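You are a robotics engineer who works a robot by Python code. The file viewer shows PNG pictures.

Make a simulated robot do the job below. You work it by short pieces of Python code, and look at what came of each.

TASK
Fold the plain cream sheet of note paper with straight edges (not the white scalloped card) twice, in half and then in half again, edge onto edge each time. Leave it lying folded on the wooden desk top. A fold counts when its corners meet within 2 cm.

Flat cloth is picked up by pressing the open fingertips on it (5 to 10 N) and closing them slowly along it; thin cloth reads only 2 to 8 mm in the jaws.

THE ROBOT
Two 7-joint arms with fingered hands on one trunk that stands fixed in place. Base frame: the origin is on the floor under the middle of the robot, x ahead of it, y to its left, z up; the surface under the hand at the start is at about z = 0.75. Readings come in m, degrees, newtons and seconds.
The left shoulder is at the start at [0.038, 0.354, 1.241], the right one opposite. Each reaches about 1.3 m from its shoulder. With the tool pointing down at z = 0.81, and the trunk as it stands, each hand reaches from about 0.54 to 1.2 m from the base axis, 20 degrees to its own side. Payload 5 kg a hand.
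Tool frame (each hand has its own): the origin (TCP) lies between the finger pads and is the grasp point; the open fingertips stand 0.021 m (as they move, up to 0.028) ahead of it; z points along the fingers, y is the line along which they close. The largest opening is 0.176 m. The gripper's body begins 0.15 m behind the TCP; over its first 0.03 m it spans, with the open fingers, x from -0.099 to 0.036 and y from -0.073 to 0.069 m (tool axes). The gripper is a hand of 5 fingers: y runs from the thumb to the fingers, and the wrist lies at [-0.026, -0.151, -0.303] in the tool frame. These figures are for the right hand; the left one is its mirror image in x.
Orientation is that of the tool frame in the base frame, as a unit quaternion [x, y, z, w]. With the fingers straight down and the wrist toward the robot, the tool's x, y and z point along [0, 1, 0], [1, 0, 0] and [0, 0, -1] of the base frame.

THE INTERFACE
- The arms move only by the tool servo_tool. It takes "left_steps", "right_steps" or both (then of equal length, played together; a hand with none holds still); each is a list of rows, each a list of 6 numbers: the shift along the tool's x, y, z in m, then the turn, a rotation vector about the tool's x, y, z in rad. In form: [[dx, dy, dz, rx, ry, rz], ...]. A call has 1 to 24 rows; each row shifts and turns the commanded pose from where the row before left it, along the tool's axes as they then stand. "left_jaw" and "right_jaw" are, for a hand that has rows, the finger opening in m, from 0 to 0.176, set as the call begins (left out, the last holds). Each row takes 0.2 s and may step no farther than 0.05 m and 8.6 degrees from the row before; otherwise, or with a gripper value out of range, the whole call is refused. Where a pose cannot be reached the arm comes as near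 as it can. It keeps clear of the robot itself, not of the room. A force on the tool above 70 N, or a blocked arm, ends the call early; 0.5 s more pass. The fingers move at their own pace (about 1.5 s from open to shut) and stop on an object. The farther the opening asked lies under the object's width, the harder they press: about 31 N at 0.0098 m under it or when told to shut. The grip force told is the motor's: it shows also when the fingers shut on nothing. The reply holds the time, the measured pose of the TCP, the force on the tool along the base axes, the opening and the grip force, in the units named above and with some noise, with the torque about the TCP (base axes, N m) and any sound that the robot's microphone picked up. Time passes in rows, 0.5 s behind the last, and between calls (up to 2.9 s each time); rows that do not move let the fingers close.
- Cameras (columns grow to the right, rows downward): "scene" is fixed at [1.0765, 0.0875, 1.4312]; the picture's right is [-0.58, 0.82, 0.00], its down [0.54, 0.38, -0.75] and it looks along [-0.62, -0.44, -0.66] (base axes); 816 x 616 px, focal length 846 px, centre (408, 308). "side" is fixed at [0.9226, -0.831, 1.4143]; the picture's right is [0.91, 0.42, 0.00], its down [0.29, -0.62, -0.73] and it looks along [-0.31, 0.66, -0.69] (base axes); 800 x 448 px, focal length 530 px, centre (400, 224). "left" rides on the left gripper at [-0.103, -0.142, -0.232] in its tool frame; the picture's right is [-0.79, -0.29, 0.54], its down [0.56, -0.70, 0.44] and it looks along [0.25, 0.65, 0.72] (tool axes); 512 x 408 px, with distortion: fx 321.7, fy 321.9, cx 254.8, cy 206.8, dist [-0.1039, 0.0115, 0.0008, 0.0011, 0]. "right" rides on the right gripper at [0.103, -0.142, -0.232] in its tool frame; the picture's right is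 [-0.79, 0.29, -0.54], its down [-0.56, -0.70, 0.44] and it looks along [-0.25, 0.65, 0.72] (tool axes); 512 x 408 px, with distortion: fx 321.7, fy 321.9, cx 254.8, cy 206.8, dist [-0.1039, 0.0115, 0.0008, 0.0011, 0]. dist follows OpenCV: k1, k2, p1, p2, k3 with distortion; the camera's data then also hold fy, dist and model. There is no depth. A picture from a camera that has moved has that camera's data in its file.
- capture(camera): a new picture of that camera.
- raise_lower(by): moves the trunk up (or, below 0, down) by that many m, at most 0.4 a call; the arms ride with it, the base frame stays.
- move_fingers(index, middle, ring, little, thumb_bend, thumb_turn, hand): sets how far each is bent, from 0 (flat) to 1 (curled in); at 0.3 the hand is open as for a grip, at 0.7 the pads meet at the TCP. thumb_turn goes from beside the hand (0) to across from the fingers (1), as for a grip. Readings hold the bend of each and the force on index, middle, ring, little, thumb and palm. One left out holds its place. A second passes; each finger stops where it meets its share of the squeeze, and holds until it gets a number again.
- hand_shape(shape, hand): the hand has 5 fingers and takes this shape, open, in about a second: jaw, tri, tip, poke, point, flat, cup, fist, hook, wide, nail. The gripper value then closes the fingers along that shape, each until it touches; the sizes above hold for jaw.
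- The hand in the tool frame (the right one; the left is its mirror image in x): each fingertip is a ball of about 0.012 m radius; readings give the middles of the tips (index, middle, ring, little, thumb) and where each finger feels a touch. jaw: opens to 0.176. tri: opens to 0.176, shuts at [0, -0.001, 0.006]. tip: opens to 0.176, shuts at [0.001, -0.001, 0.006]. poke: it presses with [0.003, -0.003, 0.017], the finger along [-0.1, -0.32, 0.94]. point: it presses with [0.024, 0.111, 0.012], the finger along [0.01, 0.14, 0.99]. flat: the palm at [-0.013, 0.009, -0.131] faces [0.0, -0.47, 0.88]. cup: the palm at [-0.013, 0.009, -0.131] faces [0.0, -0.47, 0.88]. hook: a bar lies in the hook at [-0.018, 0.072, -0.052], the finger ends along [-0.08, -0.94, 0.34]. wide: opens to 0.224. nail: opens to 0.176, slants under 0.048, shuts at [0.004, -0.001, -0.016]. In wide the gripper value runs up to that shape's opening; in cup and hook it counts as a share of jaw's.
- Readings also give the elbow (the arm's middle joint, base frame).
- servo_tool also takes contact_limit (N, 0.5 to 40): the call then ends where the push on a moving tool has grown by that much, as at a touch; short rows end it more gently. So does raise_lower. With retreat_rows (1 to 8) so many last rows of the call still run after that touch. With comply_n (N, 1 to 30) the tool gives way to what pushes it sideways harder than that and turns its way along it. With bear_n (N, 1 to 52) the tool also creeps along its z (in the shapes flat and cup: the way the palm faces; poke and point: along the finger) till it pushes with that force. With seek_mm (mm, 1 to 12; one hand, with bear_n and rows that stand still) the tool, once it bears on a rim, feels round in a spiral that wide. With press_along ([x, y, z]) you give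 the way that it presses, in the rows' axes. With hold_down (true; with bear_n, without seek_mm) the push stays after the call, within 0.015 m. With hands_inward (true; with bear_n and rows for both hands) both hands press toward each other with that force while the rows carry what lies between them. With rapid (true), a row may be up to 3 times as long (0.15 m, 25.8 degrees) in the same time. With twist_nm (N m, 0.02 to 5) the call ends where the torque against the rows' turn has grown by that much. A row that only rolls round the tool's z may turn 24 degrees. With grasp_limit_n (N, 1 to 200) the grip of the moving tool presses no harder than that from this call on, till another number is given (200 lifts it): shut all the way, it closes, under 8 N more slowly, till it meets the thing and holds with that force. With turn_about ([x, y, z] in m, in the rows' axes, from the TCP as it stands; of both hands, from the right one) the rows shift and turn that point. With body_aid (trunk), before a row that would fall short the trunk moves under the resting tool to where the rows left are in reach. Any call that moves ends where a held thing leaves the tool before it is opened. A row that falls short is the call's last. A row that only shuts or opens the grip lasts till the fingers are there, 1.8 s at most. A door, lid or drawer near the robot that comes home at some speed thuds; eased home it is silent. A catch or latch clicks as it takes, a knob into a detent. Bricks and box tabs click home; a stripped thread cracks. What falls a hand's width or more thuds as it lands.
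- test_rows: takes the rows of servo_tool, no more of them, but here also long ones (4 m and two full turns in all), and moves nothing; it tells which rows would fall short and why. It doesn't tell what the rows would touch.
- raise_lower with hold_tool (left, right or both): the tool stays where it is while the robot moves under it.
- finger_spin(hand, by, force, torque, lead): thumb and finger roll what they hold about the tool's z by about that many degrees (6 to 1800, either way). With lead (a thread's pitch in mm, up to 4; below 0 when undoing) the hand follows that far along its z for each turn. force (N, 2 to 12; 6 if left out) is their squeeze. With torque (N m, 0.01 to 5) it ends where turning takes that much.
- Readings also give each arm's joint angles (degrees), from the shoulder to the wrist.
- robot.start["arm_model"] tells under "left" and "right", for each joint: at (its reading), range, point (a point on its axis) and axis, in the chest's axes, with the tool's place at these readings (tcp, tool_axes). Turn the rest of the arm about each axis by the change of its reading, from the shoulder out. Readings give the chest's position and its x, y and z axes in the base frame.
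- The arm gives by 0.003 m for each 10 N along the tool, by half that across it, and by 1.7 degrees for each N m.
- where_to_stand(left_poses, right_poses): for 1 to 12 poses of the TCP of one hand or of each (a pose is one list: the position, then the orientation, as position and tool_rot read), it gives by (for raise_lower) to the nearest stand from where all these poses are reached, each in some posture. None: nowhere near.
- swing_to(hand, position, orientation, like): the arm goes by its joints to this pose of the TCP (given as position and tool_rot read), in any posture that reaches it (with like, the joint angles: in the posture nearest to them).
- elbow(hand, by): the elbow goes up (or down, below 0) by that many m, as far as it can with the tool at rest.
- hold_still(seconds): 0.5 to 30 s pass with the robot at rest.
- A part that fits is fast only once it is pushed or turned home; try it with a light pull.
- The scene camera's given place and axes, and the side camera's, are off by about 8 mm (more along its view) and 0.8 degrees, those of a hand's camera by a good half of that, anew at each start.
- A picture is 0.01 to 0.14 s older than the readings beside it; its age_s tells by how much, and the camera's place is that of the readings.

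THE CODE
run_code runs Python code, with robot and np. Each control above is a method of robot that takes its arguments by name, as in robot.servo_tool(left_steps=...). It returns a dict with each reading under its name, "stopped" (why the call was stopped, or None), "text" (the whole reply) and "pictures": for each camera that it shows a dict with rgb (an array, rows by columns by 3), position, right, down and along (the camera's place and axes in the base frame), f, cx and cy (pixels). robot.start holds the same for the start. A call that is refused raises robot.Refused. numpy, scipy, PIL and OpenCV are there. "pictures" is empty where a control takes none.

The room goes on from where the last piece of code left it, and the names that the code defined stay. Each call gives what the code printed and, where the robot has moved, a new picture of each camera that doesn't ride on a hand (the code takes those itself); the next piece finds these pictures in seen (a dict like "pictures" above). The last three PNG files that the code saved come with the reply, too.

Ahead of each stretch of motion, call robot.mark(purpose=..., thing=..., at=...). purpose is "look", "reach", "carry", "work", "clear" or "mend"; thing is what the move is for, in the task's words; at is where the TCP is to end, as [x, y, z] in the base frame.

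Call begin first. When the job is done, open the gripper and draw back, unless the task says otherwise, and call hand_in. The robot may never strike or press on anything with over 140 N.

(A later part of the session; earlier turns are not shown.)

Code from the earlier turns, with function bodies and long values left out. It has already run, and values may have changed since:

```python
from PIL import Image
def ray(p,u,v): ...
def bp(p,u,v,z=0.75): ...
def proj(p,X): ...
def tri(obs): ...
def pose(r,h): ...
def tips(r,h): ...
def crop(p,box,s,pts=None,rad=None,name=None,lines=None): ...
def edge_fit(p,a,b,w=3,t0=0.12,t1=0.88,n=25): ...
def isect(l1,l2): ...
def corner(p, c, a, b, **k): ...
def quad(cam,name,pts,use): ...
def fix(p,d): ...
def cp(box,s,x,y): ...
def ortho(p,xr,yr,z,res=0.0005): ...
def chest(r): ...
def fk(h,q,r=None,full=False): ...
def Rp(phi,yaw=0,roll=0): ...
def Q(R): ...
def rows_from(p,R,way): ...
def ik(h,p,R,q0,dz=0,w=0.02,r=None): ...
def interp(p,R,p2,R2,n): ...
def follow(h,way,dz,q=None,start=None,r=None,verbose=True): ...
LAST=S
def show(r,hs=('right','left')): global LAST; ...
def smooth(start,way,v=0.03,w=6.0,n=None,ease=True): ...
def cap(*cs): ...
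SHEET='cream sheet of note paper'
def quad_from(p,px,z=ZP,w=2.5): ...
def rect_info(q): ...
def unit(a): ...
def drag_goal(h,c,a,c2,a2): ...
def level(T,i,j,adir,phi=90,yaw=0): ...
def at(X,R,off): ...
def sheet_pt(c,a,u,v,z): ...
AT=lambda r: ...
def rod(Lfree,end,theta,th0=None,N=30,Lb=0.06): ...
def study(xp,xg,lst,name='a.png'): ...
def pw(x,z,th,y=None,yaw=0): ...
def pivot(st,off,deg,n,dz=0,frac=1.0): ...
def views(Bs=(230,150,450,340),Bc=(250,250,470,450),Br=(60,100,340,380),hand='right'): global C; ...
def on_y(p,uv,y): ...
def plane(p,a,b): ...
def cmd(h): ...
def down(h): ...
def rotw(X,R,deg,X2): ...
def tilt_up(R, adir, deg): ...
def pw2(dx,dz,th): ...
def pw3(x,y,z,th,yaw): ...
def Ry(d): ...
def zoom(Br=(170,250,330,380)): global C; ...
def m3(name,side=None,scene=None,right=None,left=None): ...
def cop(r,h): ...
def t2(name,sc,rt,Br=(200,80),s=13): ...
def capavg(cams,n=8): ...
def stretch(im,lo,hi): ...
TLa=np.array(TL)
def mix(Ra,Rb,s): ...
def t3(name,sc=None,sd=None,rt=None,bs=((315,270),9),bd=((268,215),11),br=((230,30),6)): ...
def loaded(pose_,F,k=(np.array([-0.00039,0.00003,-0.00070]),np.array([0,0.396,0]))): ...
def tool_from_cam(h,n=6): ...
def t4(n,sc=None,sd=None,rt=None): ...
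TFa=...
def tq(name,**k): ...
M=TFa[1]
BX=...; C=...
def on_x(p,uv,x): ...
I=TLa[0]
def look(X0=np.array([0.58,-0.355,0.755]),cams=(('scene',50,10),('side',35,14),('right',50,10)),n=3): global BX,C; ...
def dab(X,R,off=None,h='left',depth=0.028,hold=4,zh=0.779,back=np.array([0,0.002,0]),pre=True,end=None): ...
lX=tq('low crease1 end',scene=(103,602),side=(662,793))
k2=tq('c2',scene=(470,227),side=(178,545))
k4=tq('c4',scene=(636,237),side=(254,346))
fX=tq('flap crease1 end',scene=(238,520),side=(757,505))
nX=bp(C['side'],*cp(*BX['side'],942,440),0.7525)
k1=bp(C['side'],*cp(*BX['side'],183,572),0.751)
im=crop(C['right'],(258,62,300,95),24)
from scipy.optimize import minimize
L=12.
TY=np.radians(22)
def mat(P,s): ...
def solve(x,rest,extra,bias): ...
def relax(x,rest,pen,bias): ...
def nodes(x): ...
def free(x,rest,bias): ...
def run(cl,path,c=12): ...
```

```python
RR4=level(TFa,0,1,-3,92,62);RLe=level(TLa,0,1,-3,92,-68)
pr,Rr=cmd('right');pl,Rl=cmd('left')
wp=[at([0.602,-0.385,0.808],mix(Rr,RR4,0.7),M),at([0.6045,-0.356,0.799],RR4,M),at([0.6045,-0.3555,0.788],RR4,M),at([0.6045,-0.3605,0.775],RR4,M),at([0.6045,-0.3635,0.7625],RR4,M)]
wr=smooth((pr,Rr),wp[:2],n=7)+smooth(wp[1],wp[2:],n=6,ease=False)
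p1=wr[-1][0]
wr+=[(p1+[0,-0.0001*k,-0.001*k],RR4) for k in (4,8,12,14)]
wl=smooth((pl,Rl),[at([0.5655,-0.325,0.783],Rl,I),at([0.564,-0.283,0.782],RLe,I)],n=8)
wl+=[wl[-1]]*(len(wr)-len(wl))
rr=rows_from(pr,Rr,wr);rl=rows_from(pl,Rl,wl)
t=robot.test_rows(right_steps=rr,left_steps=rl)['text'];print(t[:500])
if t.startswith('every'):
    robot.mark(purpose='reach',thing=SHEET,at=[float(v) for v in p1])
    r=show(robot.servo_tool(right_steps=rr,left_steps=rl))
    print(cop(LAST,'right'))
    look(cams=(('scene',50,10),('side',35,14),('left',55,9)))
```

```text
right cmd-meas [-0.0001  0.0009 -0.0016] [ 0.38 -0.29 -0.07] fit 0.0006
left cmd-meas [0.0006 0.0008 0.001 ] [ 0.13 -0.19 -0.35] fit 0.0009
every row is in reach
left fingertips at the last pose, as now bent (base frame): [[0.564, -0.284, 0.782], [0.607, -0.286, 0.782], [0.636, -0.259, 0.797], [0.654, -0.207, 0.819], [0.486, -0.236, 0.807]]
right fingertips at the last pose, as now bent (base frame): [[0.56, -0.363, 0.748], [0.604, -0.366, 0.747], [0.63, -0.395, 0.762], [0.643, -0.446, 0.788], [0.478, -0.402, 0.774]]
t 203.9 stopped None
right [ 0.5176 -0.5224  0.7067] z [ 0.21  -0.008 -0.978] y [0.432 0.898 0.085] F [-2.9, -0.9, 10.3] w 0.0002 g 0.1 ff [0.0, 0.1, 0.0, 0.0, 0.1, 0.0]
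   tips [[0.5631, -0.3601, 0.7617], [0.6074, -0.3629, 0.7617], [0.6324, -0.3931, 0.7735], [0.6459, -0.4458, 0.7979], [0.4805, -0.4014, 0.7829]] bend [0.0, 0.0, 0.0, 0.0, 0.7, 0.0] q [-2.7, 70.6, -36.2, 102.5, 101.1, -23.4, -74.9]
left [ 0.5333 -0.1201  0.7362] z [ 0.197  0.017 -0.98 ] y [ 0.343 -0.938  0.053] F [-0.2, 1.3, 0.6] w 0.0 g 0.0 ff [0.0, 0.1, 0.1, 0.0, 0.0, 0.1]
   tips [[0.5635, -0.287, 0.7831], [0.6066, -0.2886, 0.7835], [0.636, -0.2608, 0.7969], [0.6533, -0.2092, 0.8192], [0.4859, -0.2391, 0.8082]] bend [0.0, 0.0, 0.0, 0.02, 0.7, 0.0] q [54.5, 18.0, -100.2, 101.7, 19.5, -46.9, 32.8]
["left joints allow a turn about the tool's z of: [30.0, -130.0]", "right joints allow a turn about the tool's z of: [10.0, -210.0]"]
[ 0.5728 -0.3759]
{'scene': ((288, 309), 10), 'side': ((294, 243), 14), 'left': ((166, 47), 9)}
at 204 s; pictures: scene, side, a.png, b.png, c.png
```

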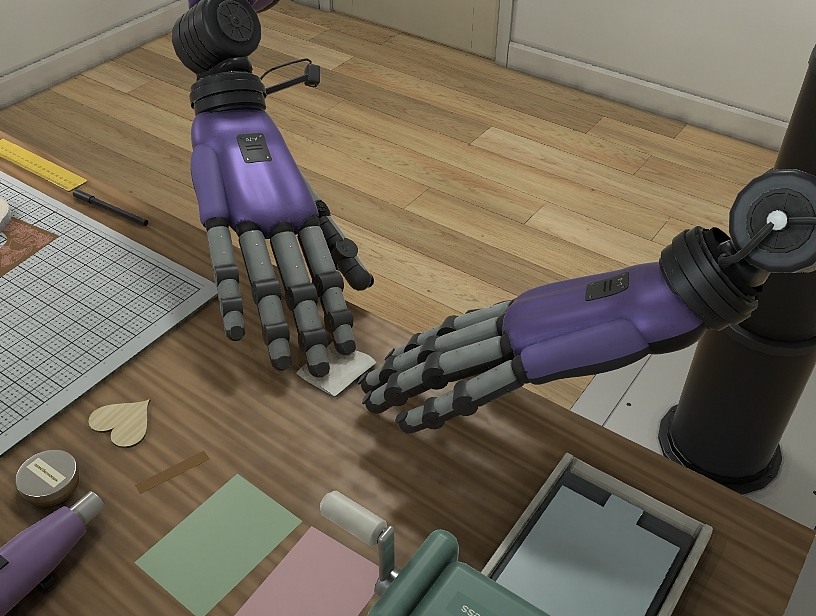

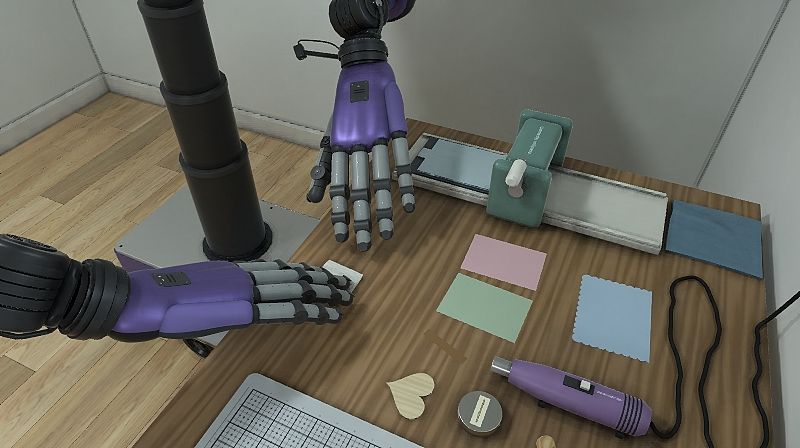

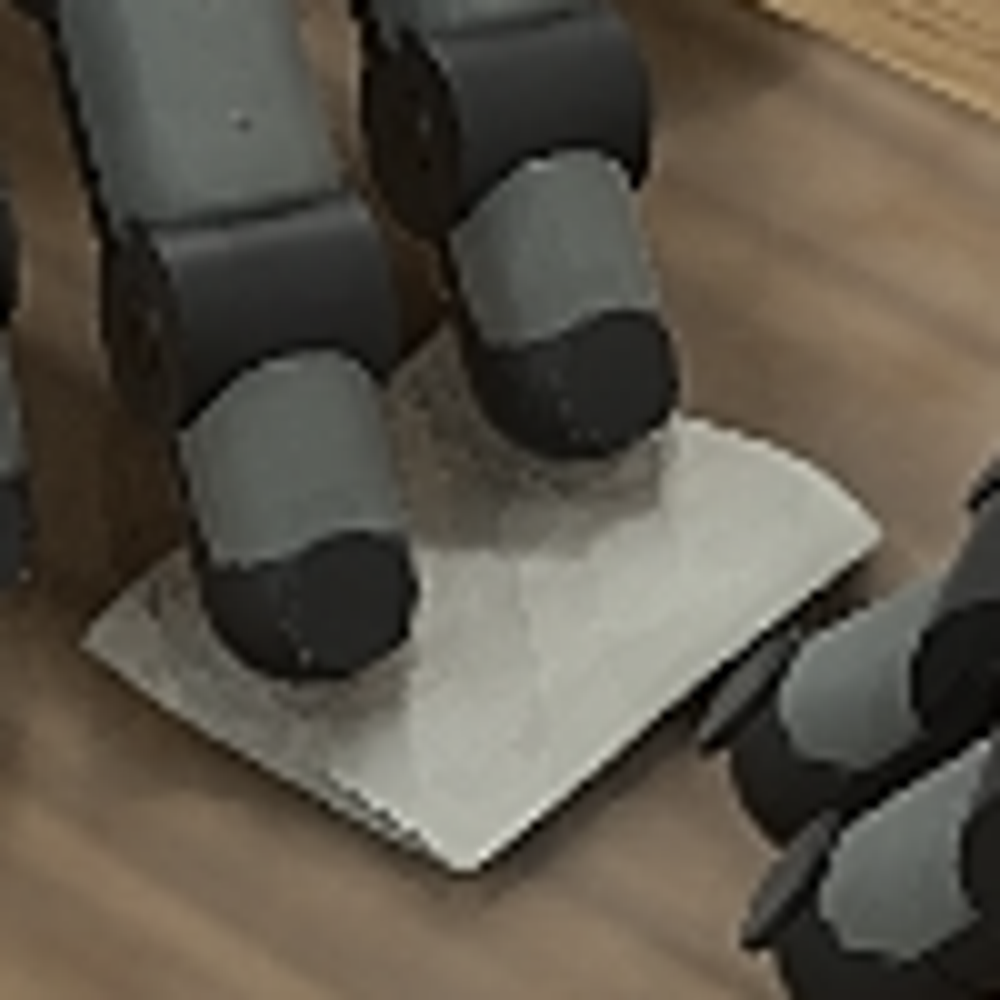

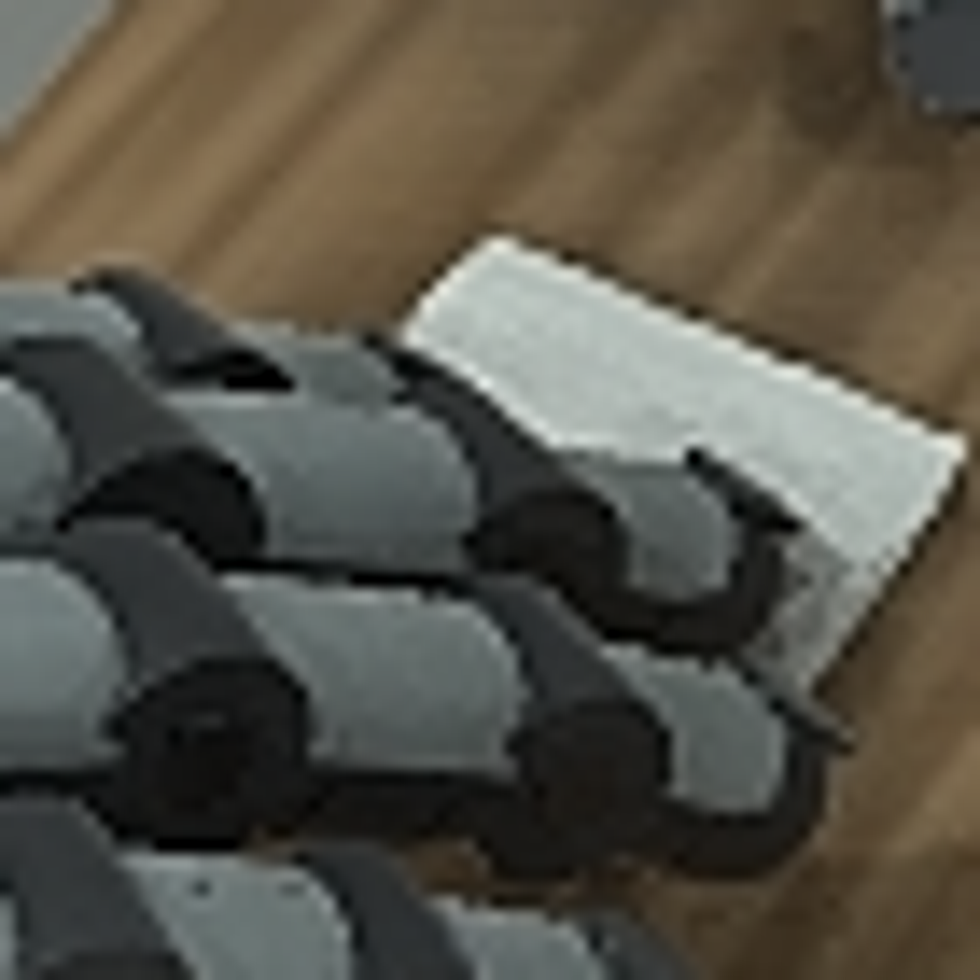

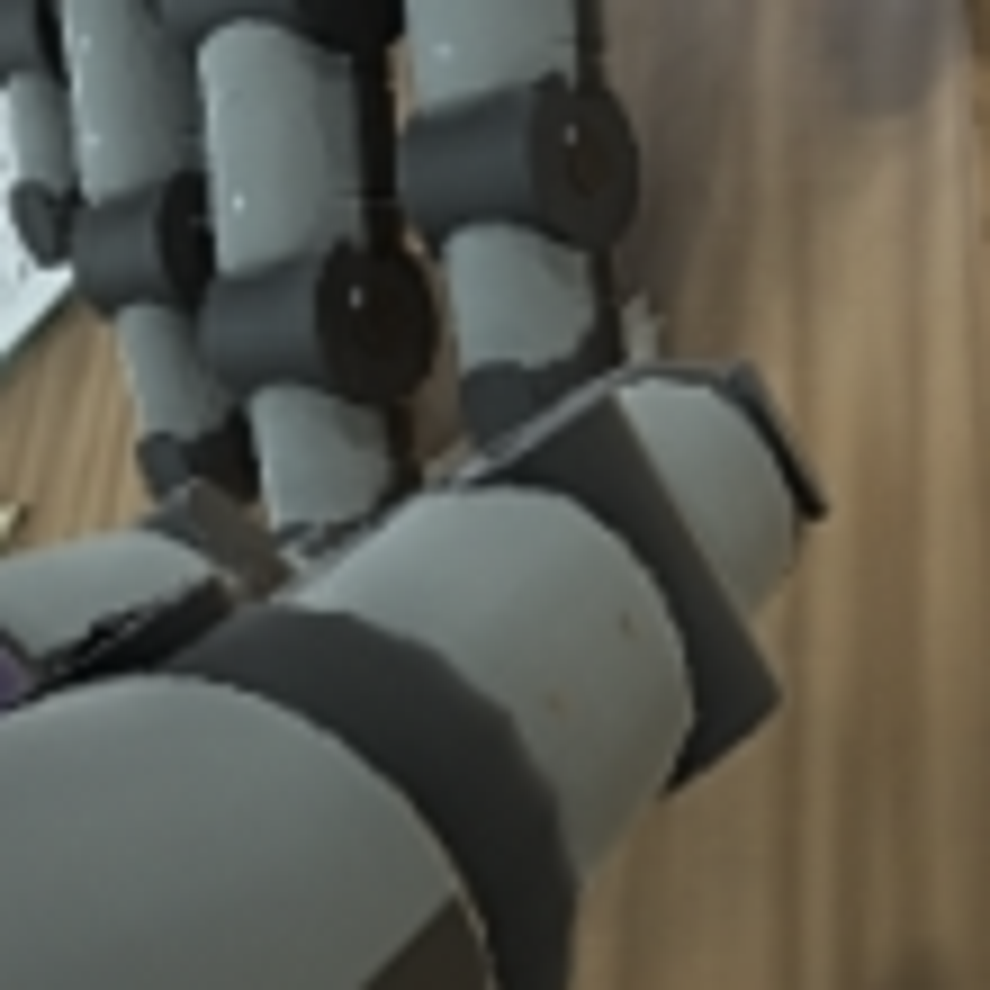

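```python
nX=tq('cross',scene=(460,876),side=(970,443))
nO=tq('nose open',scene=(884,537),side=(497,232))
lX=bp(C['scene'],*cp(*BX['scene'],78,646),0.752);print(lX,np.linalg.norm(lX-nX))
print(np.degrees(np.arctan2(*(nX-nO)[[1,0]])),np.linalg.norm(nX-nO))
for uv in [(884,537),(840,490),(790,452),(740,432),(690,418)]: print(on_x(C['scene'],cp(*BX['scene'],*uv),nO[0]).round(4))
# real places of the pads
def ball(name,sc,sd): return tq(name,scene=sc,side=sd)
TR=tips(LAST,'right');TLn=tips(LAST,'left')
crop(C['scene'],(288,309,408,419),9,pts=np.vstack([TR[:2],TLn[:2]]),rad=0.012,name='a.png')
crop(C['side'],(310,215,390,305),11,pts=np.vstack([TR[:2],TLn[:2]]),rad=0.012,name='b.png')
```

```text
cross [ 0.6255 -0.3252  0.7554] [0.0009 0.0009]
nose open [ 0.5578 -0.3188  0.7553] [0.0007 0.0007]
[ 0.6222 -0.3835  0.752 ] 0.05850276156530851
-5.393352298197418 0.06796489794578804
[ 0.5578 -0.3194  0.7541]
[ 0.5578 -0.3255  0.758 ]
[ 0.5578 -0.3325  0.76  ]
[ 0.5578 -0.3397  0.759 ]
[ 0.5578 -0.347   0.757 ]
at 204 s; pictures: a.png, b.png
```

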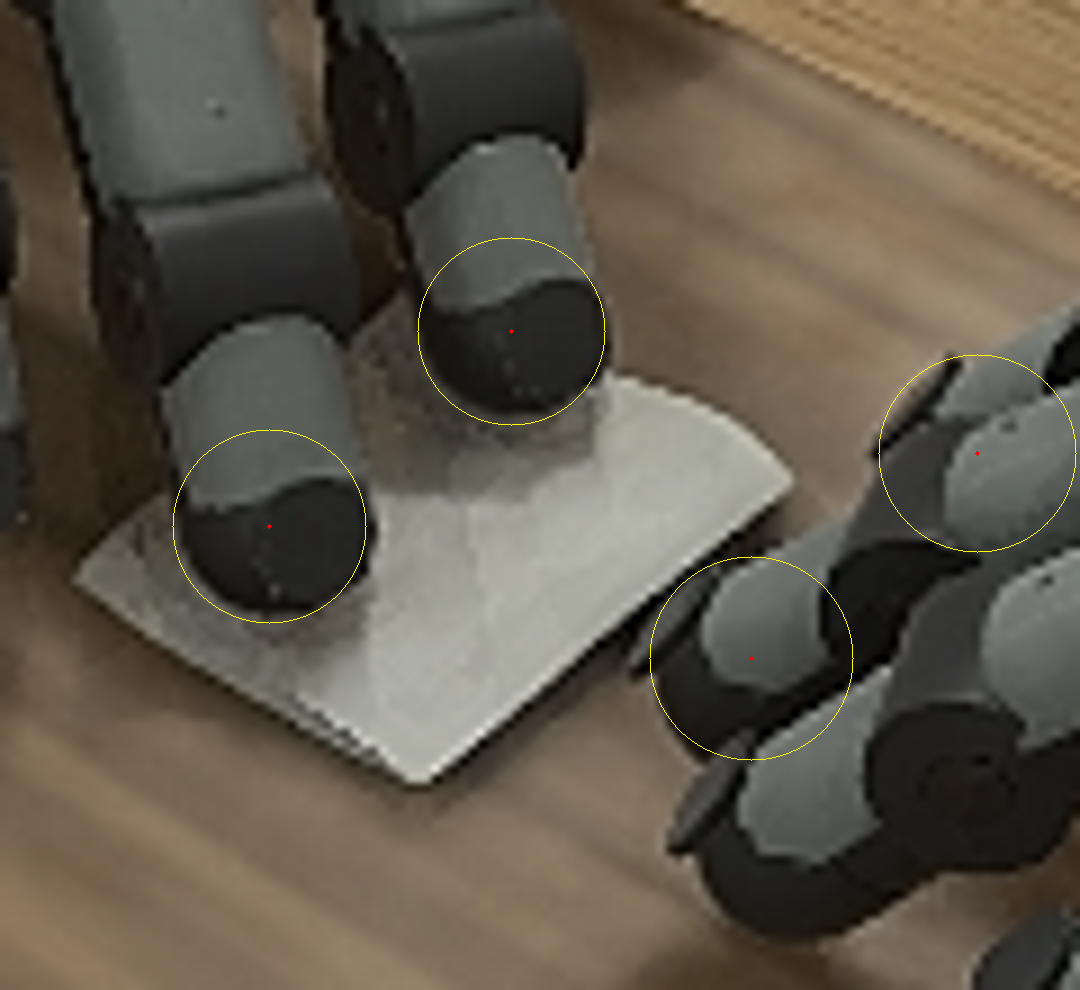

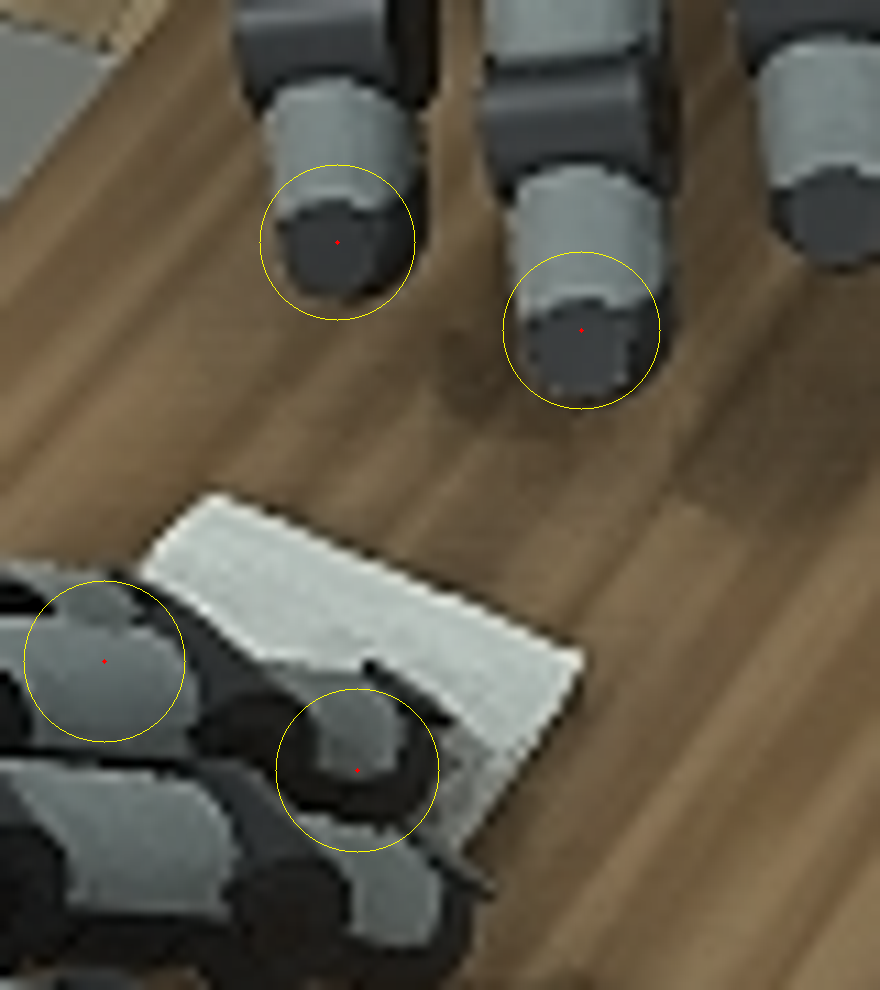

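```python
RLf=level(TLa,0,1,-5.4,92,-70)
pl,Rl=cmd('left')
wl=smooth((pl,Rl),[at([0.574,-0.298,0.7655],RLf,I),at([0.5745,-0.3100,0.7622],RLf,I)],n=7)
robot.mark(purpose='work',thing=SHEET,at=[float(v) for v in wl[-1][0]])
r=show(robot.servo_tool(left_steps=rows_from(pl,Rl,wl)))
pa,Ra=tool_from_cam('left',10);print('avg tips',(pa+TLa[:2]@Ra.T).round(4))
look(X0=np.array([0.59,-0.335,0.755]),cams=(('scene',45,11),('side',32,15),('left',55,9)))
```

```text
left cmd-meas [0.0016 0.0034 0.    ] [ 0.48 -0.38 -0.34] fit 0.0006
t 205.8 stopped None
right [ 0.5182 -0.5225  0.7084] z [ 0.214 -0.003 -0.977] y [0.436 0.895 0.092] F [-1.5, 0.3, 10.8] w 0.0002 g 0.0 ff [0.0, 0.1, 0.0, 0.0, 0.1, 0.0]
   tips [[0.5654, -0.3633, 0.7617], [0.609, -0.366, 0.7619], [0.6335, -0.3942, 0.7764], [0.6466, -0.4471, 0.8005], [0.4815, -0.4017, 0.7852]] bend [0.0, 0.0, 0.0, 0.0, 0.7, 0.0] q [-3.0, 70.6, -36.0, 102.5, 102.0, -23.2, -75.7]
left [ 0.5507 -0.1436  0.7172] z [ 0.201  0.012 -0.979] y [ 0.304 -0.951  0.051] F [0.4, 0.5, 1.2] w 0.0 g 0.1 ff [0.0, 0.0, 0.0, 0.0, 0.1, 0.0]
   tips [[0.5739, -0.3117, 0.7637], [0.6168, -0.315, 0.7643], [0.6473, -0.2886, 0.7779], [0.6666, -0.2378, 0.8004], [0.4982, -0.2607, 0.7887]] bend [0.0, 0.0, 0.0, 0.02, 0.7, 0.0] q [55.7, 14.6, -101.9, 95.5, 21.9, -42.3, 30.7]
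["left joints allow a turn about the tool's z of: [30.0, -120.0]"]
avg tips [[ 0.5758 -0.3106  0.7617]
 [ 0.6192 -0.3143  0.7618]]
{'scene': ((302, 327), 11), 'side': ((309, 239), 15), 'left': ((149, 65), 9)}
at 206 s; pictures: scene, side, a.png, b.png, c.png
```

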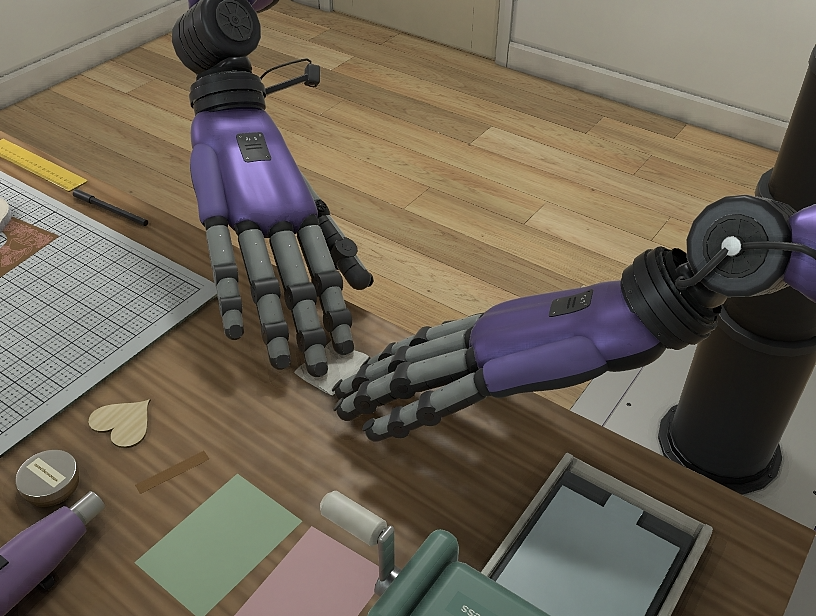

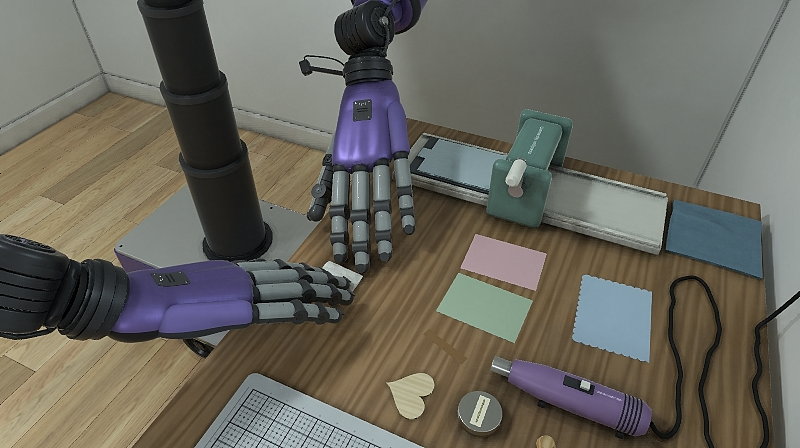

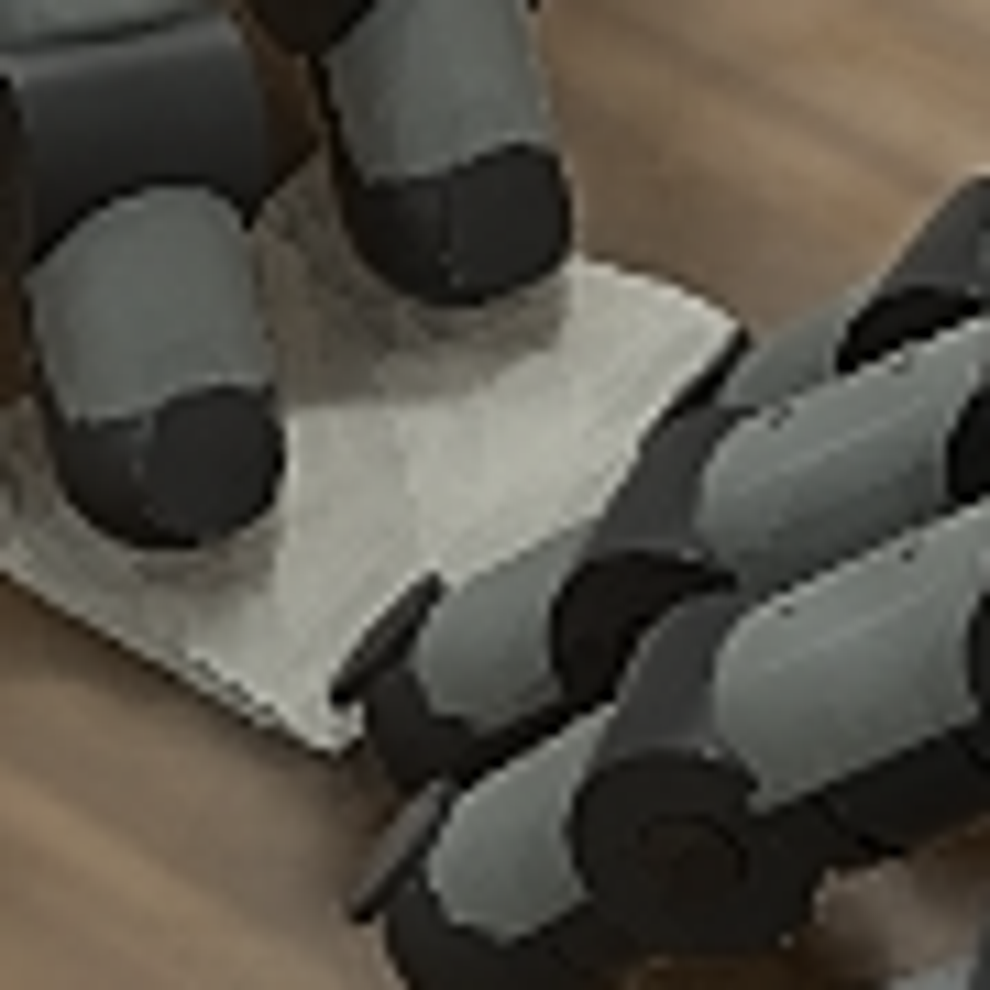

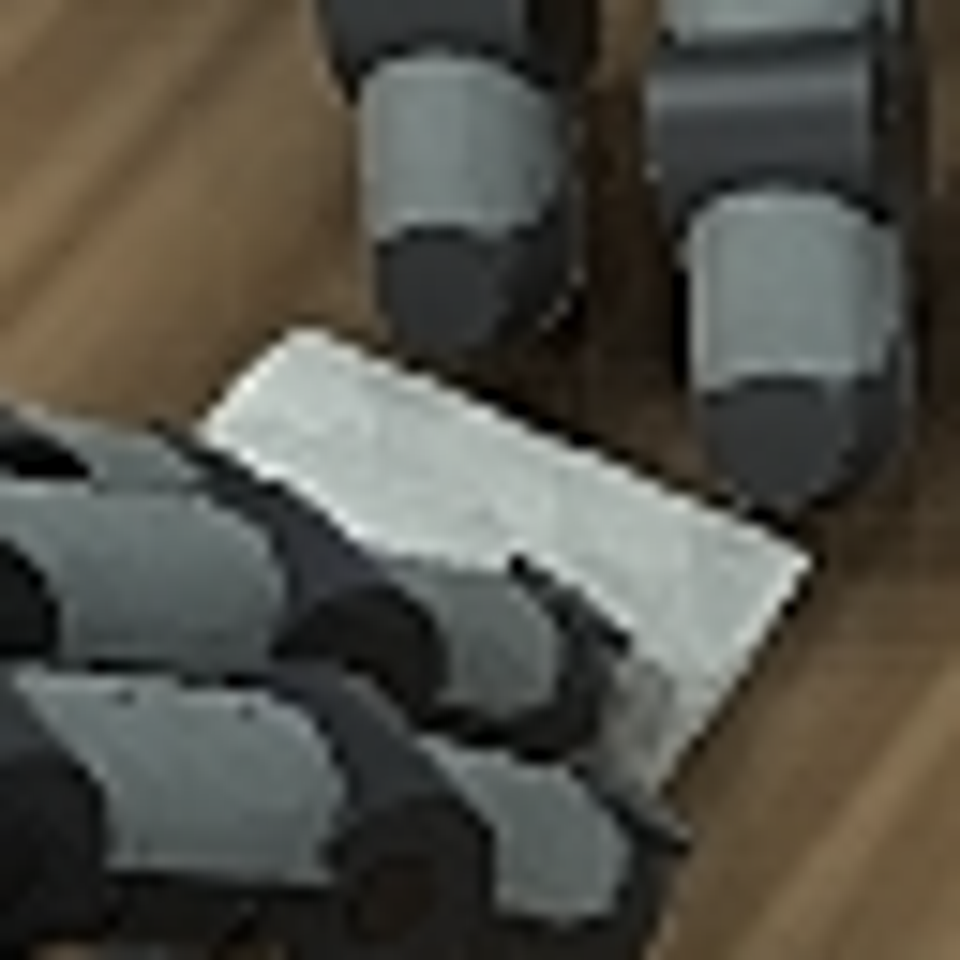

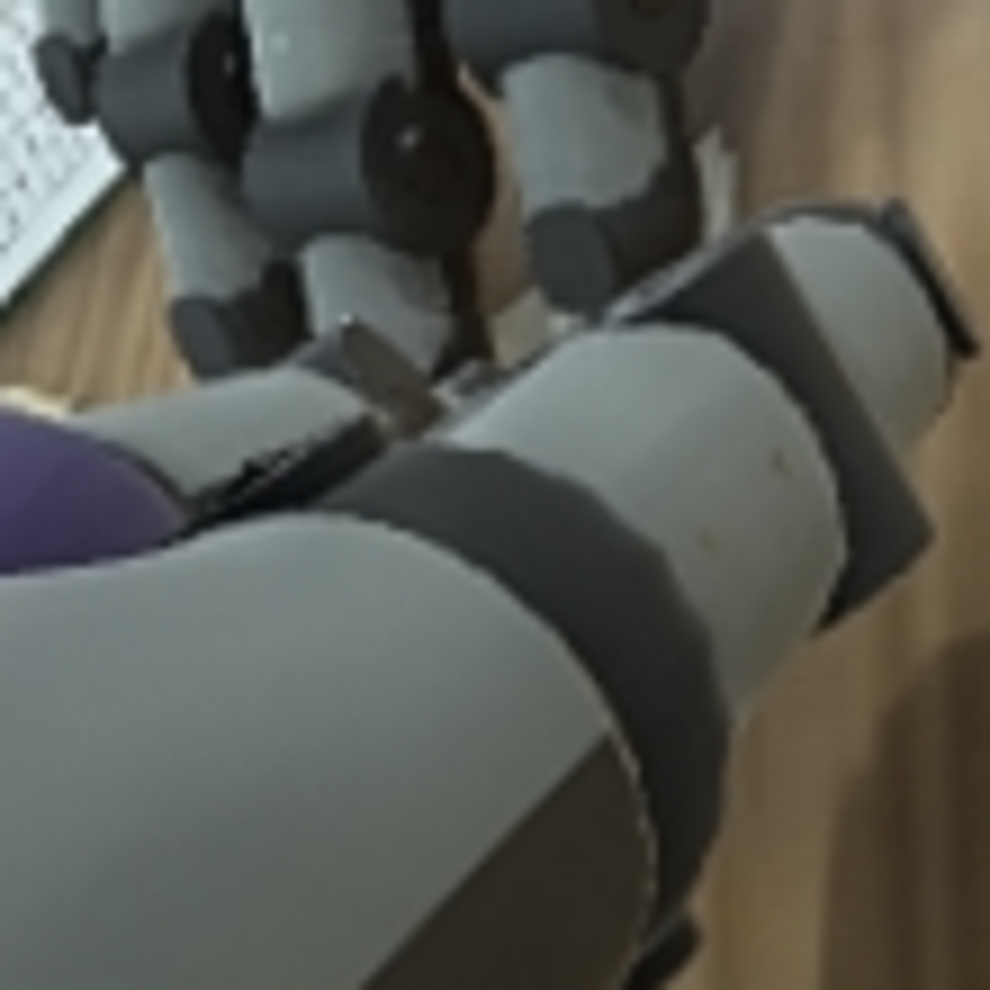

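```python
nX=tq('cross',scene=(328,757),side=(814,562))
nO=bp(C['side'],*cp(*BX['side'],305,324),nX[2]);print(nO)
tq('left middle nail',scene=(388,640),side=(780,440))
tq('left index nail',scene=(712,372),side=(443,288))
P=pa+TLa[:2]@Ra.T
d=(nX-nO)[:2];d/=np.linalg.norm(d);nrm=np.array([-d[1],d[0]])
print('pad centre to nose line',(P[:,:2]-nO[:2])@nrm)
```

```text
cross [ 0.6264 -0.328   0.7549] [0.0002 0.0002]
[ 0.5577 -0.3203  0.7549]
left middle nail [ 0.6208 -0.3244  0.7688] [0.0001 0.0001]
left index nail [ 0.5756 -0.32    0.7699] [0.0013 0.0013]
pad centre to nose line [0.0117 0.0129]
at 206 s; pictures: none, as the robot has not moved
```

```python
RLg=level(TLa,0,1,-6.8,92,-71)
pl,Rl=cmd('left')
u_in=np.array([-nrm[0],-nrm[1],0]);print(u_in)
S0=np.array([0.5745,-0.3100,0.7622])
wl=smooth((pl,Rl),[at(S0+u_in*0.0042+[0,0,0.0003],RLg,I)],n=3,ease=False)
robot.mark(purpose='work',thing=SHEET,at=[float(v) for v in wl[-1][0]])
r=show(robot.servo_tool(left_steps=rows_from(pl,Rl,wl)))
pa,Ra=tool_from_cam('left',8);print('avg tips',(pa+TLa[:2]@Ra.T).round(4))
look(X0=np.array([0.59,-0.335,0.755]),cams=(('scene',45,11),('side',32,15)))
```

```text
left cmd-meas [ 0.0013 -0.0001 -0.0011] [-0.02  0.21 -0.46] fit 0.001
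[-0.1124 -0.9937  0.    ]
t 206.9 stopped None
right [ 0.5183 -0.5228  0.7083] z [ 0.216 -0.004 -0.976] y [0.436 0.895 0.093] F [-1.6, 0.3, 10.0] w 0.0002 g 0.1 ff [0.1, 0.0, 0.0, 0.0, 0.0, 0.1]
   tips [[0.5636, -0.3632, 0.7614], [0.609, -0.3663, 0.7619], [0.6335, -0.3945, 0.7764], [0.6466, -0.4474, 0.8006], [0.4815, -0.402, 0.785]] bend [0.0, 0.0, 0.0, 0.0, 0.7, 0.0] q [-3.1, 70.6, -36.0, 102.5, 102.0, -23.0, -75.8]
left [ 0.5542 -0.1468  0.7187] z [ 0.2    0.005 -0.98 ] y [ 0.277 -0.959  0.052] F [-0.3, -0.7, 0.0] w 0.0 g 0.0 ff [0.1, 0.0, 0.1, 0.1, 0.0, 0.1]
   tips [[0.5726, -0.3154, 0.7654], [0.6155, -0.32, 0.7659], [0.6467, -0.2944, 0.7795], [0.6675, -0.244, 0.8008], [0.4985, -0.2623, 0.7905]] bend [0.0, 0.0, 0.0, 0.02, 0.7, 0.0] q [56.8, 14.3, -102.6, 94.7, 23.8, -40.7, 29.0]
["left joints allow a turn about the tool's z of: [20.0, -120.0]"]
avg tips [[ 0.5745 -0.314   0.7656]
 [ 0.6178 -0.3189  0.7656]]
{'scene': ((302, 327), 11), 'side': ((309, 239), 15)}
at 207 s; pictures: scene, side, a.png, b.png
```

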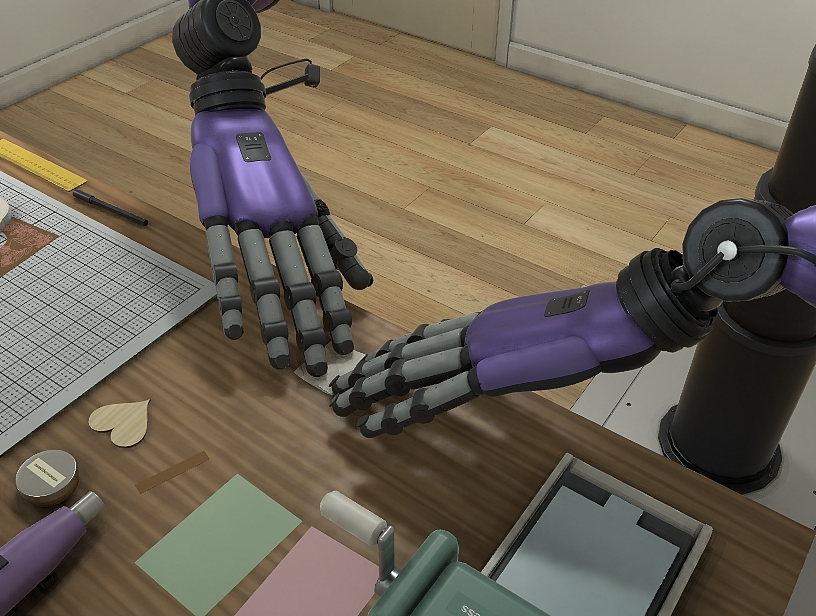

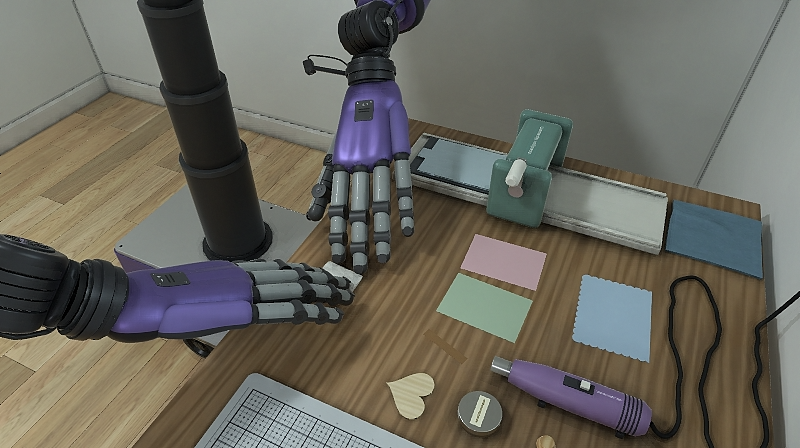

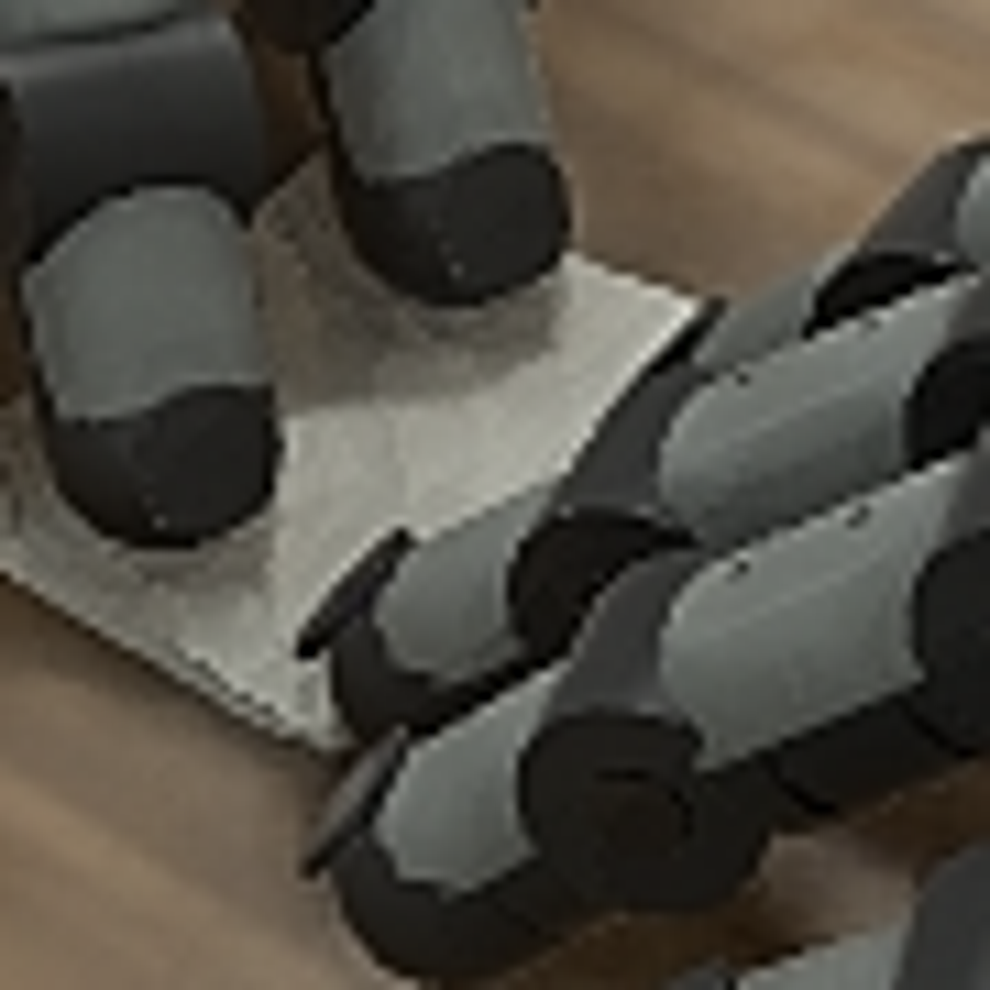

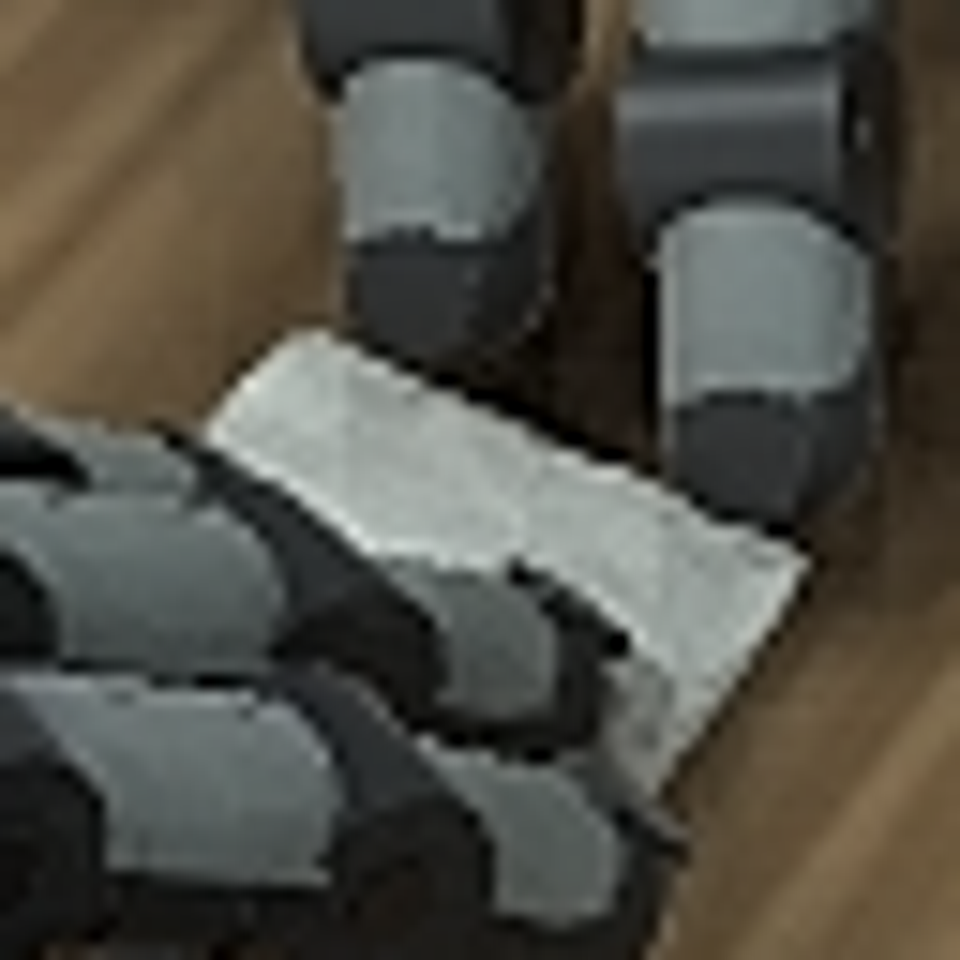

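```python
pl,Rl=cmd('left')
S1=S0+u_in*0.0042
wl=[at(S1-u_in*0.0015+[0,0,-0.002],RLg,I),at(S1-u_in*0.0018+[0,0,-0.0048],RLg,I),at(S1-u_in*0.0005+[0,0,-0.005],RLg,I),at(S1+u_in*0.0008+[0,0,-0.005],RLg,I),at(S1+u_in*0.0016+[0,0,-0.005],RLg,I)]
robot.mark(purpose='work',thing=SHEET,at=[float(v) for v in wl[-1][0]])
r=show(robot.servo_tool(left_steps=rows_from(pl,Rl,wl)))
pa,Ra=tool_from_cam('left',8);P=pa+TLa[:2]@Ra.T;print('avg tips',P.round(4),(P[:,:2]-nO[:2])@nrm)
look(X0=np.array([0.59,-0.335,0.755]),cams=(('scene',45,11),('side',32,15)))
```

```text
left cmd-meas [ 0.0017 -0.0003 -0.0021] [ 0.19  0.09 -0.14] fit 0.0009
t 208.3 stopped None
right [ 0.5181 -0.523   0.7083] z [ 0.216 -0.004 -0.976] y [0.436 0.895 0.093] F [-0.8, 0.2, 10.6] w 0.0002 g 0.1 ff [0.0, 0.0, 0.1, 0.1, 0.1, 0.1]
   tips [[0.5634, -0.3634, 0.7614], [0.6096, -0.365, 0.7631], [0.6329, -0.396, 0.7765], [0.6464, -0.4476, 0.8006], [0.4813, -0.4022, 0.785]] bend [0.0, 0.0, 0.0, 0.0, 0.7, 0.0] q [-3.1, 70.6, -36.0, 102.5, 101.9, -23.0, -75.6]
left [ 0.5539 -0.147   0.7128] z [ 0.21  -0.004 -0.978] y [ 0.28  -0.958  0.063] F [0.1, 1.3, 2.3] w 0.1679 g 0.0 ff [0.6, 0.7, 0.0, 0.0, 0.0, 0.0]
   tips [[0.5729, -0.3137, 0.7616], [0.6169, -0.3199, 0.7611], [0.6463, -0.2937, 0.7758], [0.6667, -0.243, 0.7968], [0.4979, -0.262, 0.7851]] bend [0.0, 0.0, 0.0, 0.02, 0.7, 0.0] q [55.8, 14.3, -102.2, 94.3, 22.2, -40.4, 29.4]
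["left joints allow a turn about the tool's z of: [20.0, -120.0]"]
avg tips [[ 0.5753 -0.3158  0.7615]
 [ 0.6187 -0.3206  0.762 ]] [0.0065 0.0066]
{'scene': ((302, 327), 11), 'side': ((309, 239), 15)}
at 208 s; pictures: scene, side, a.png, b.png
```

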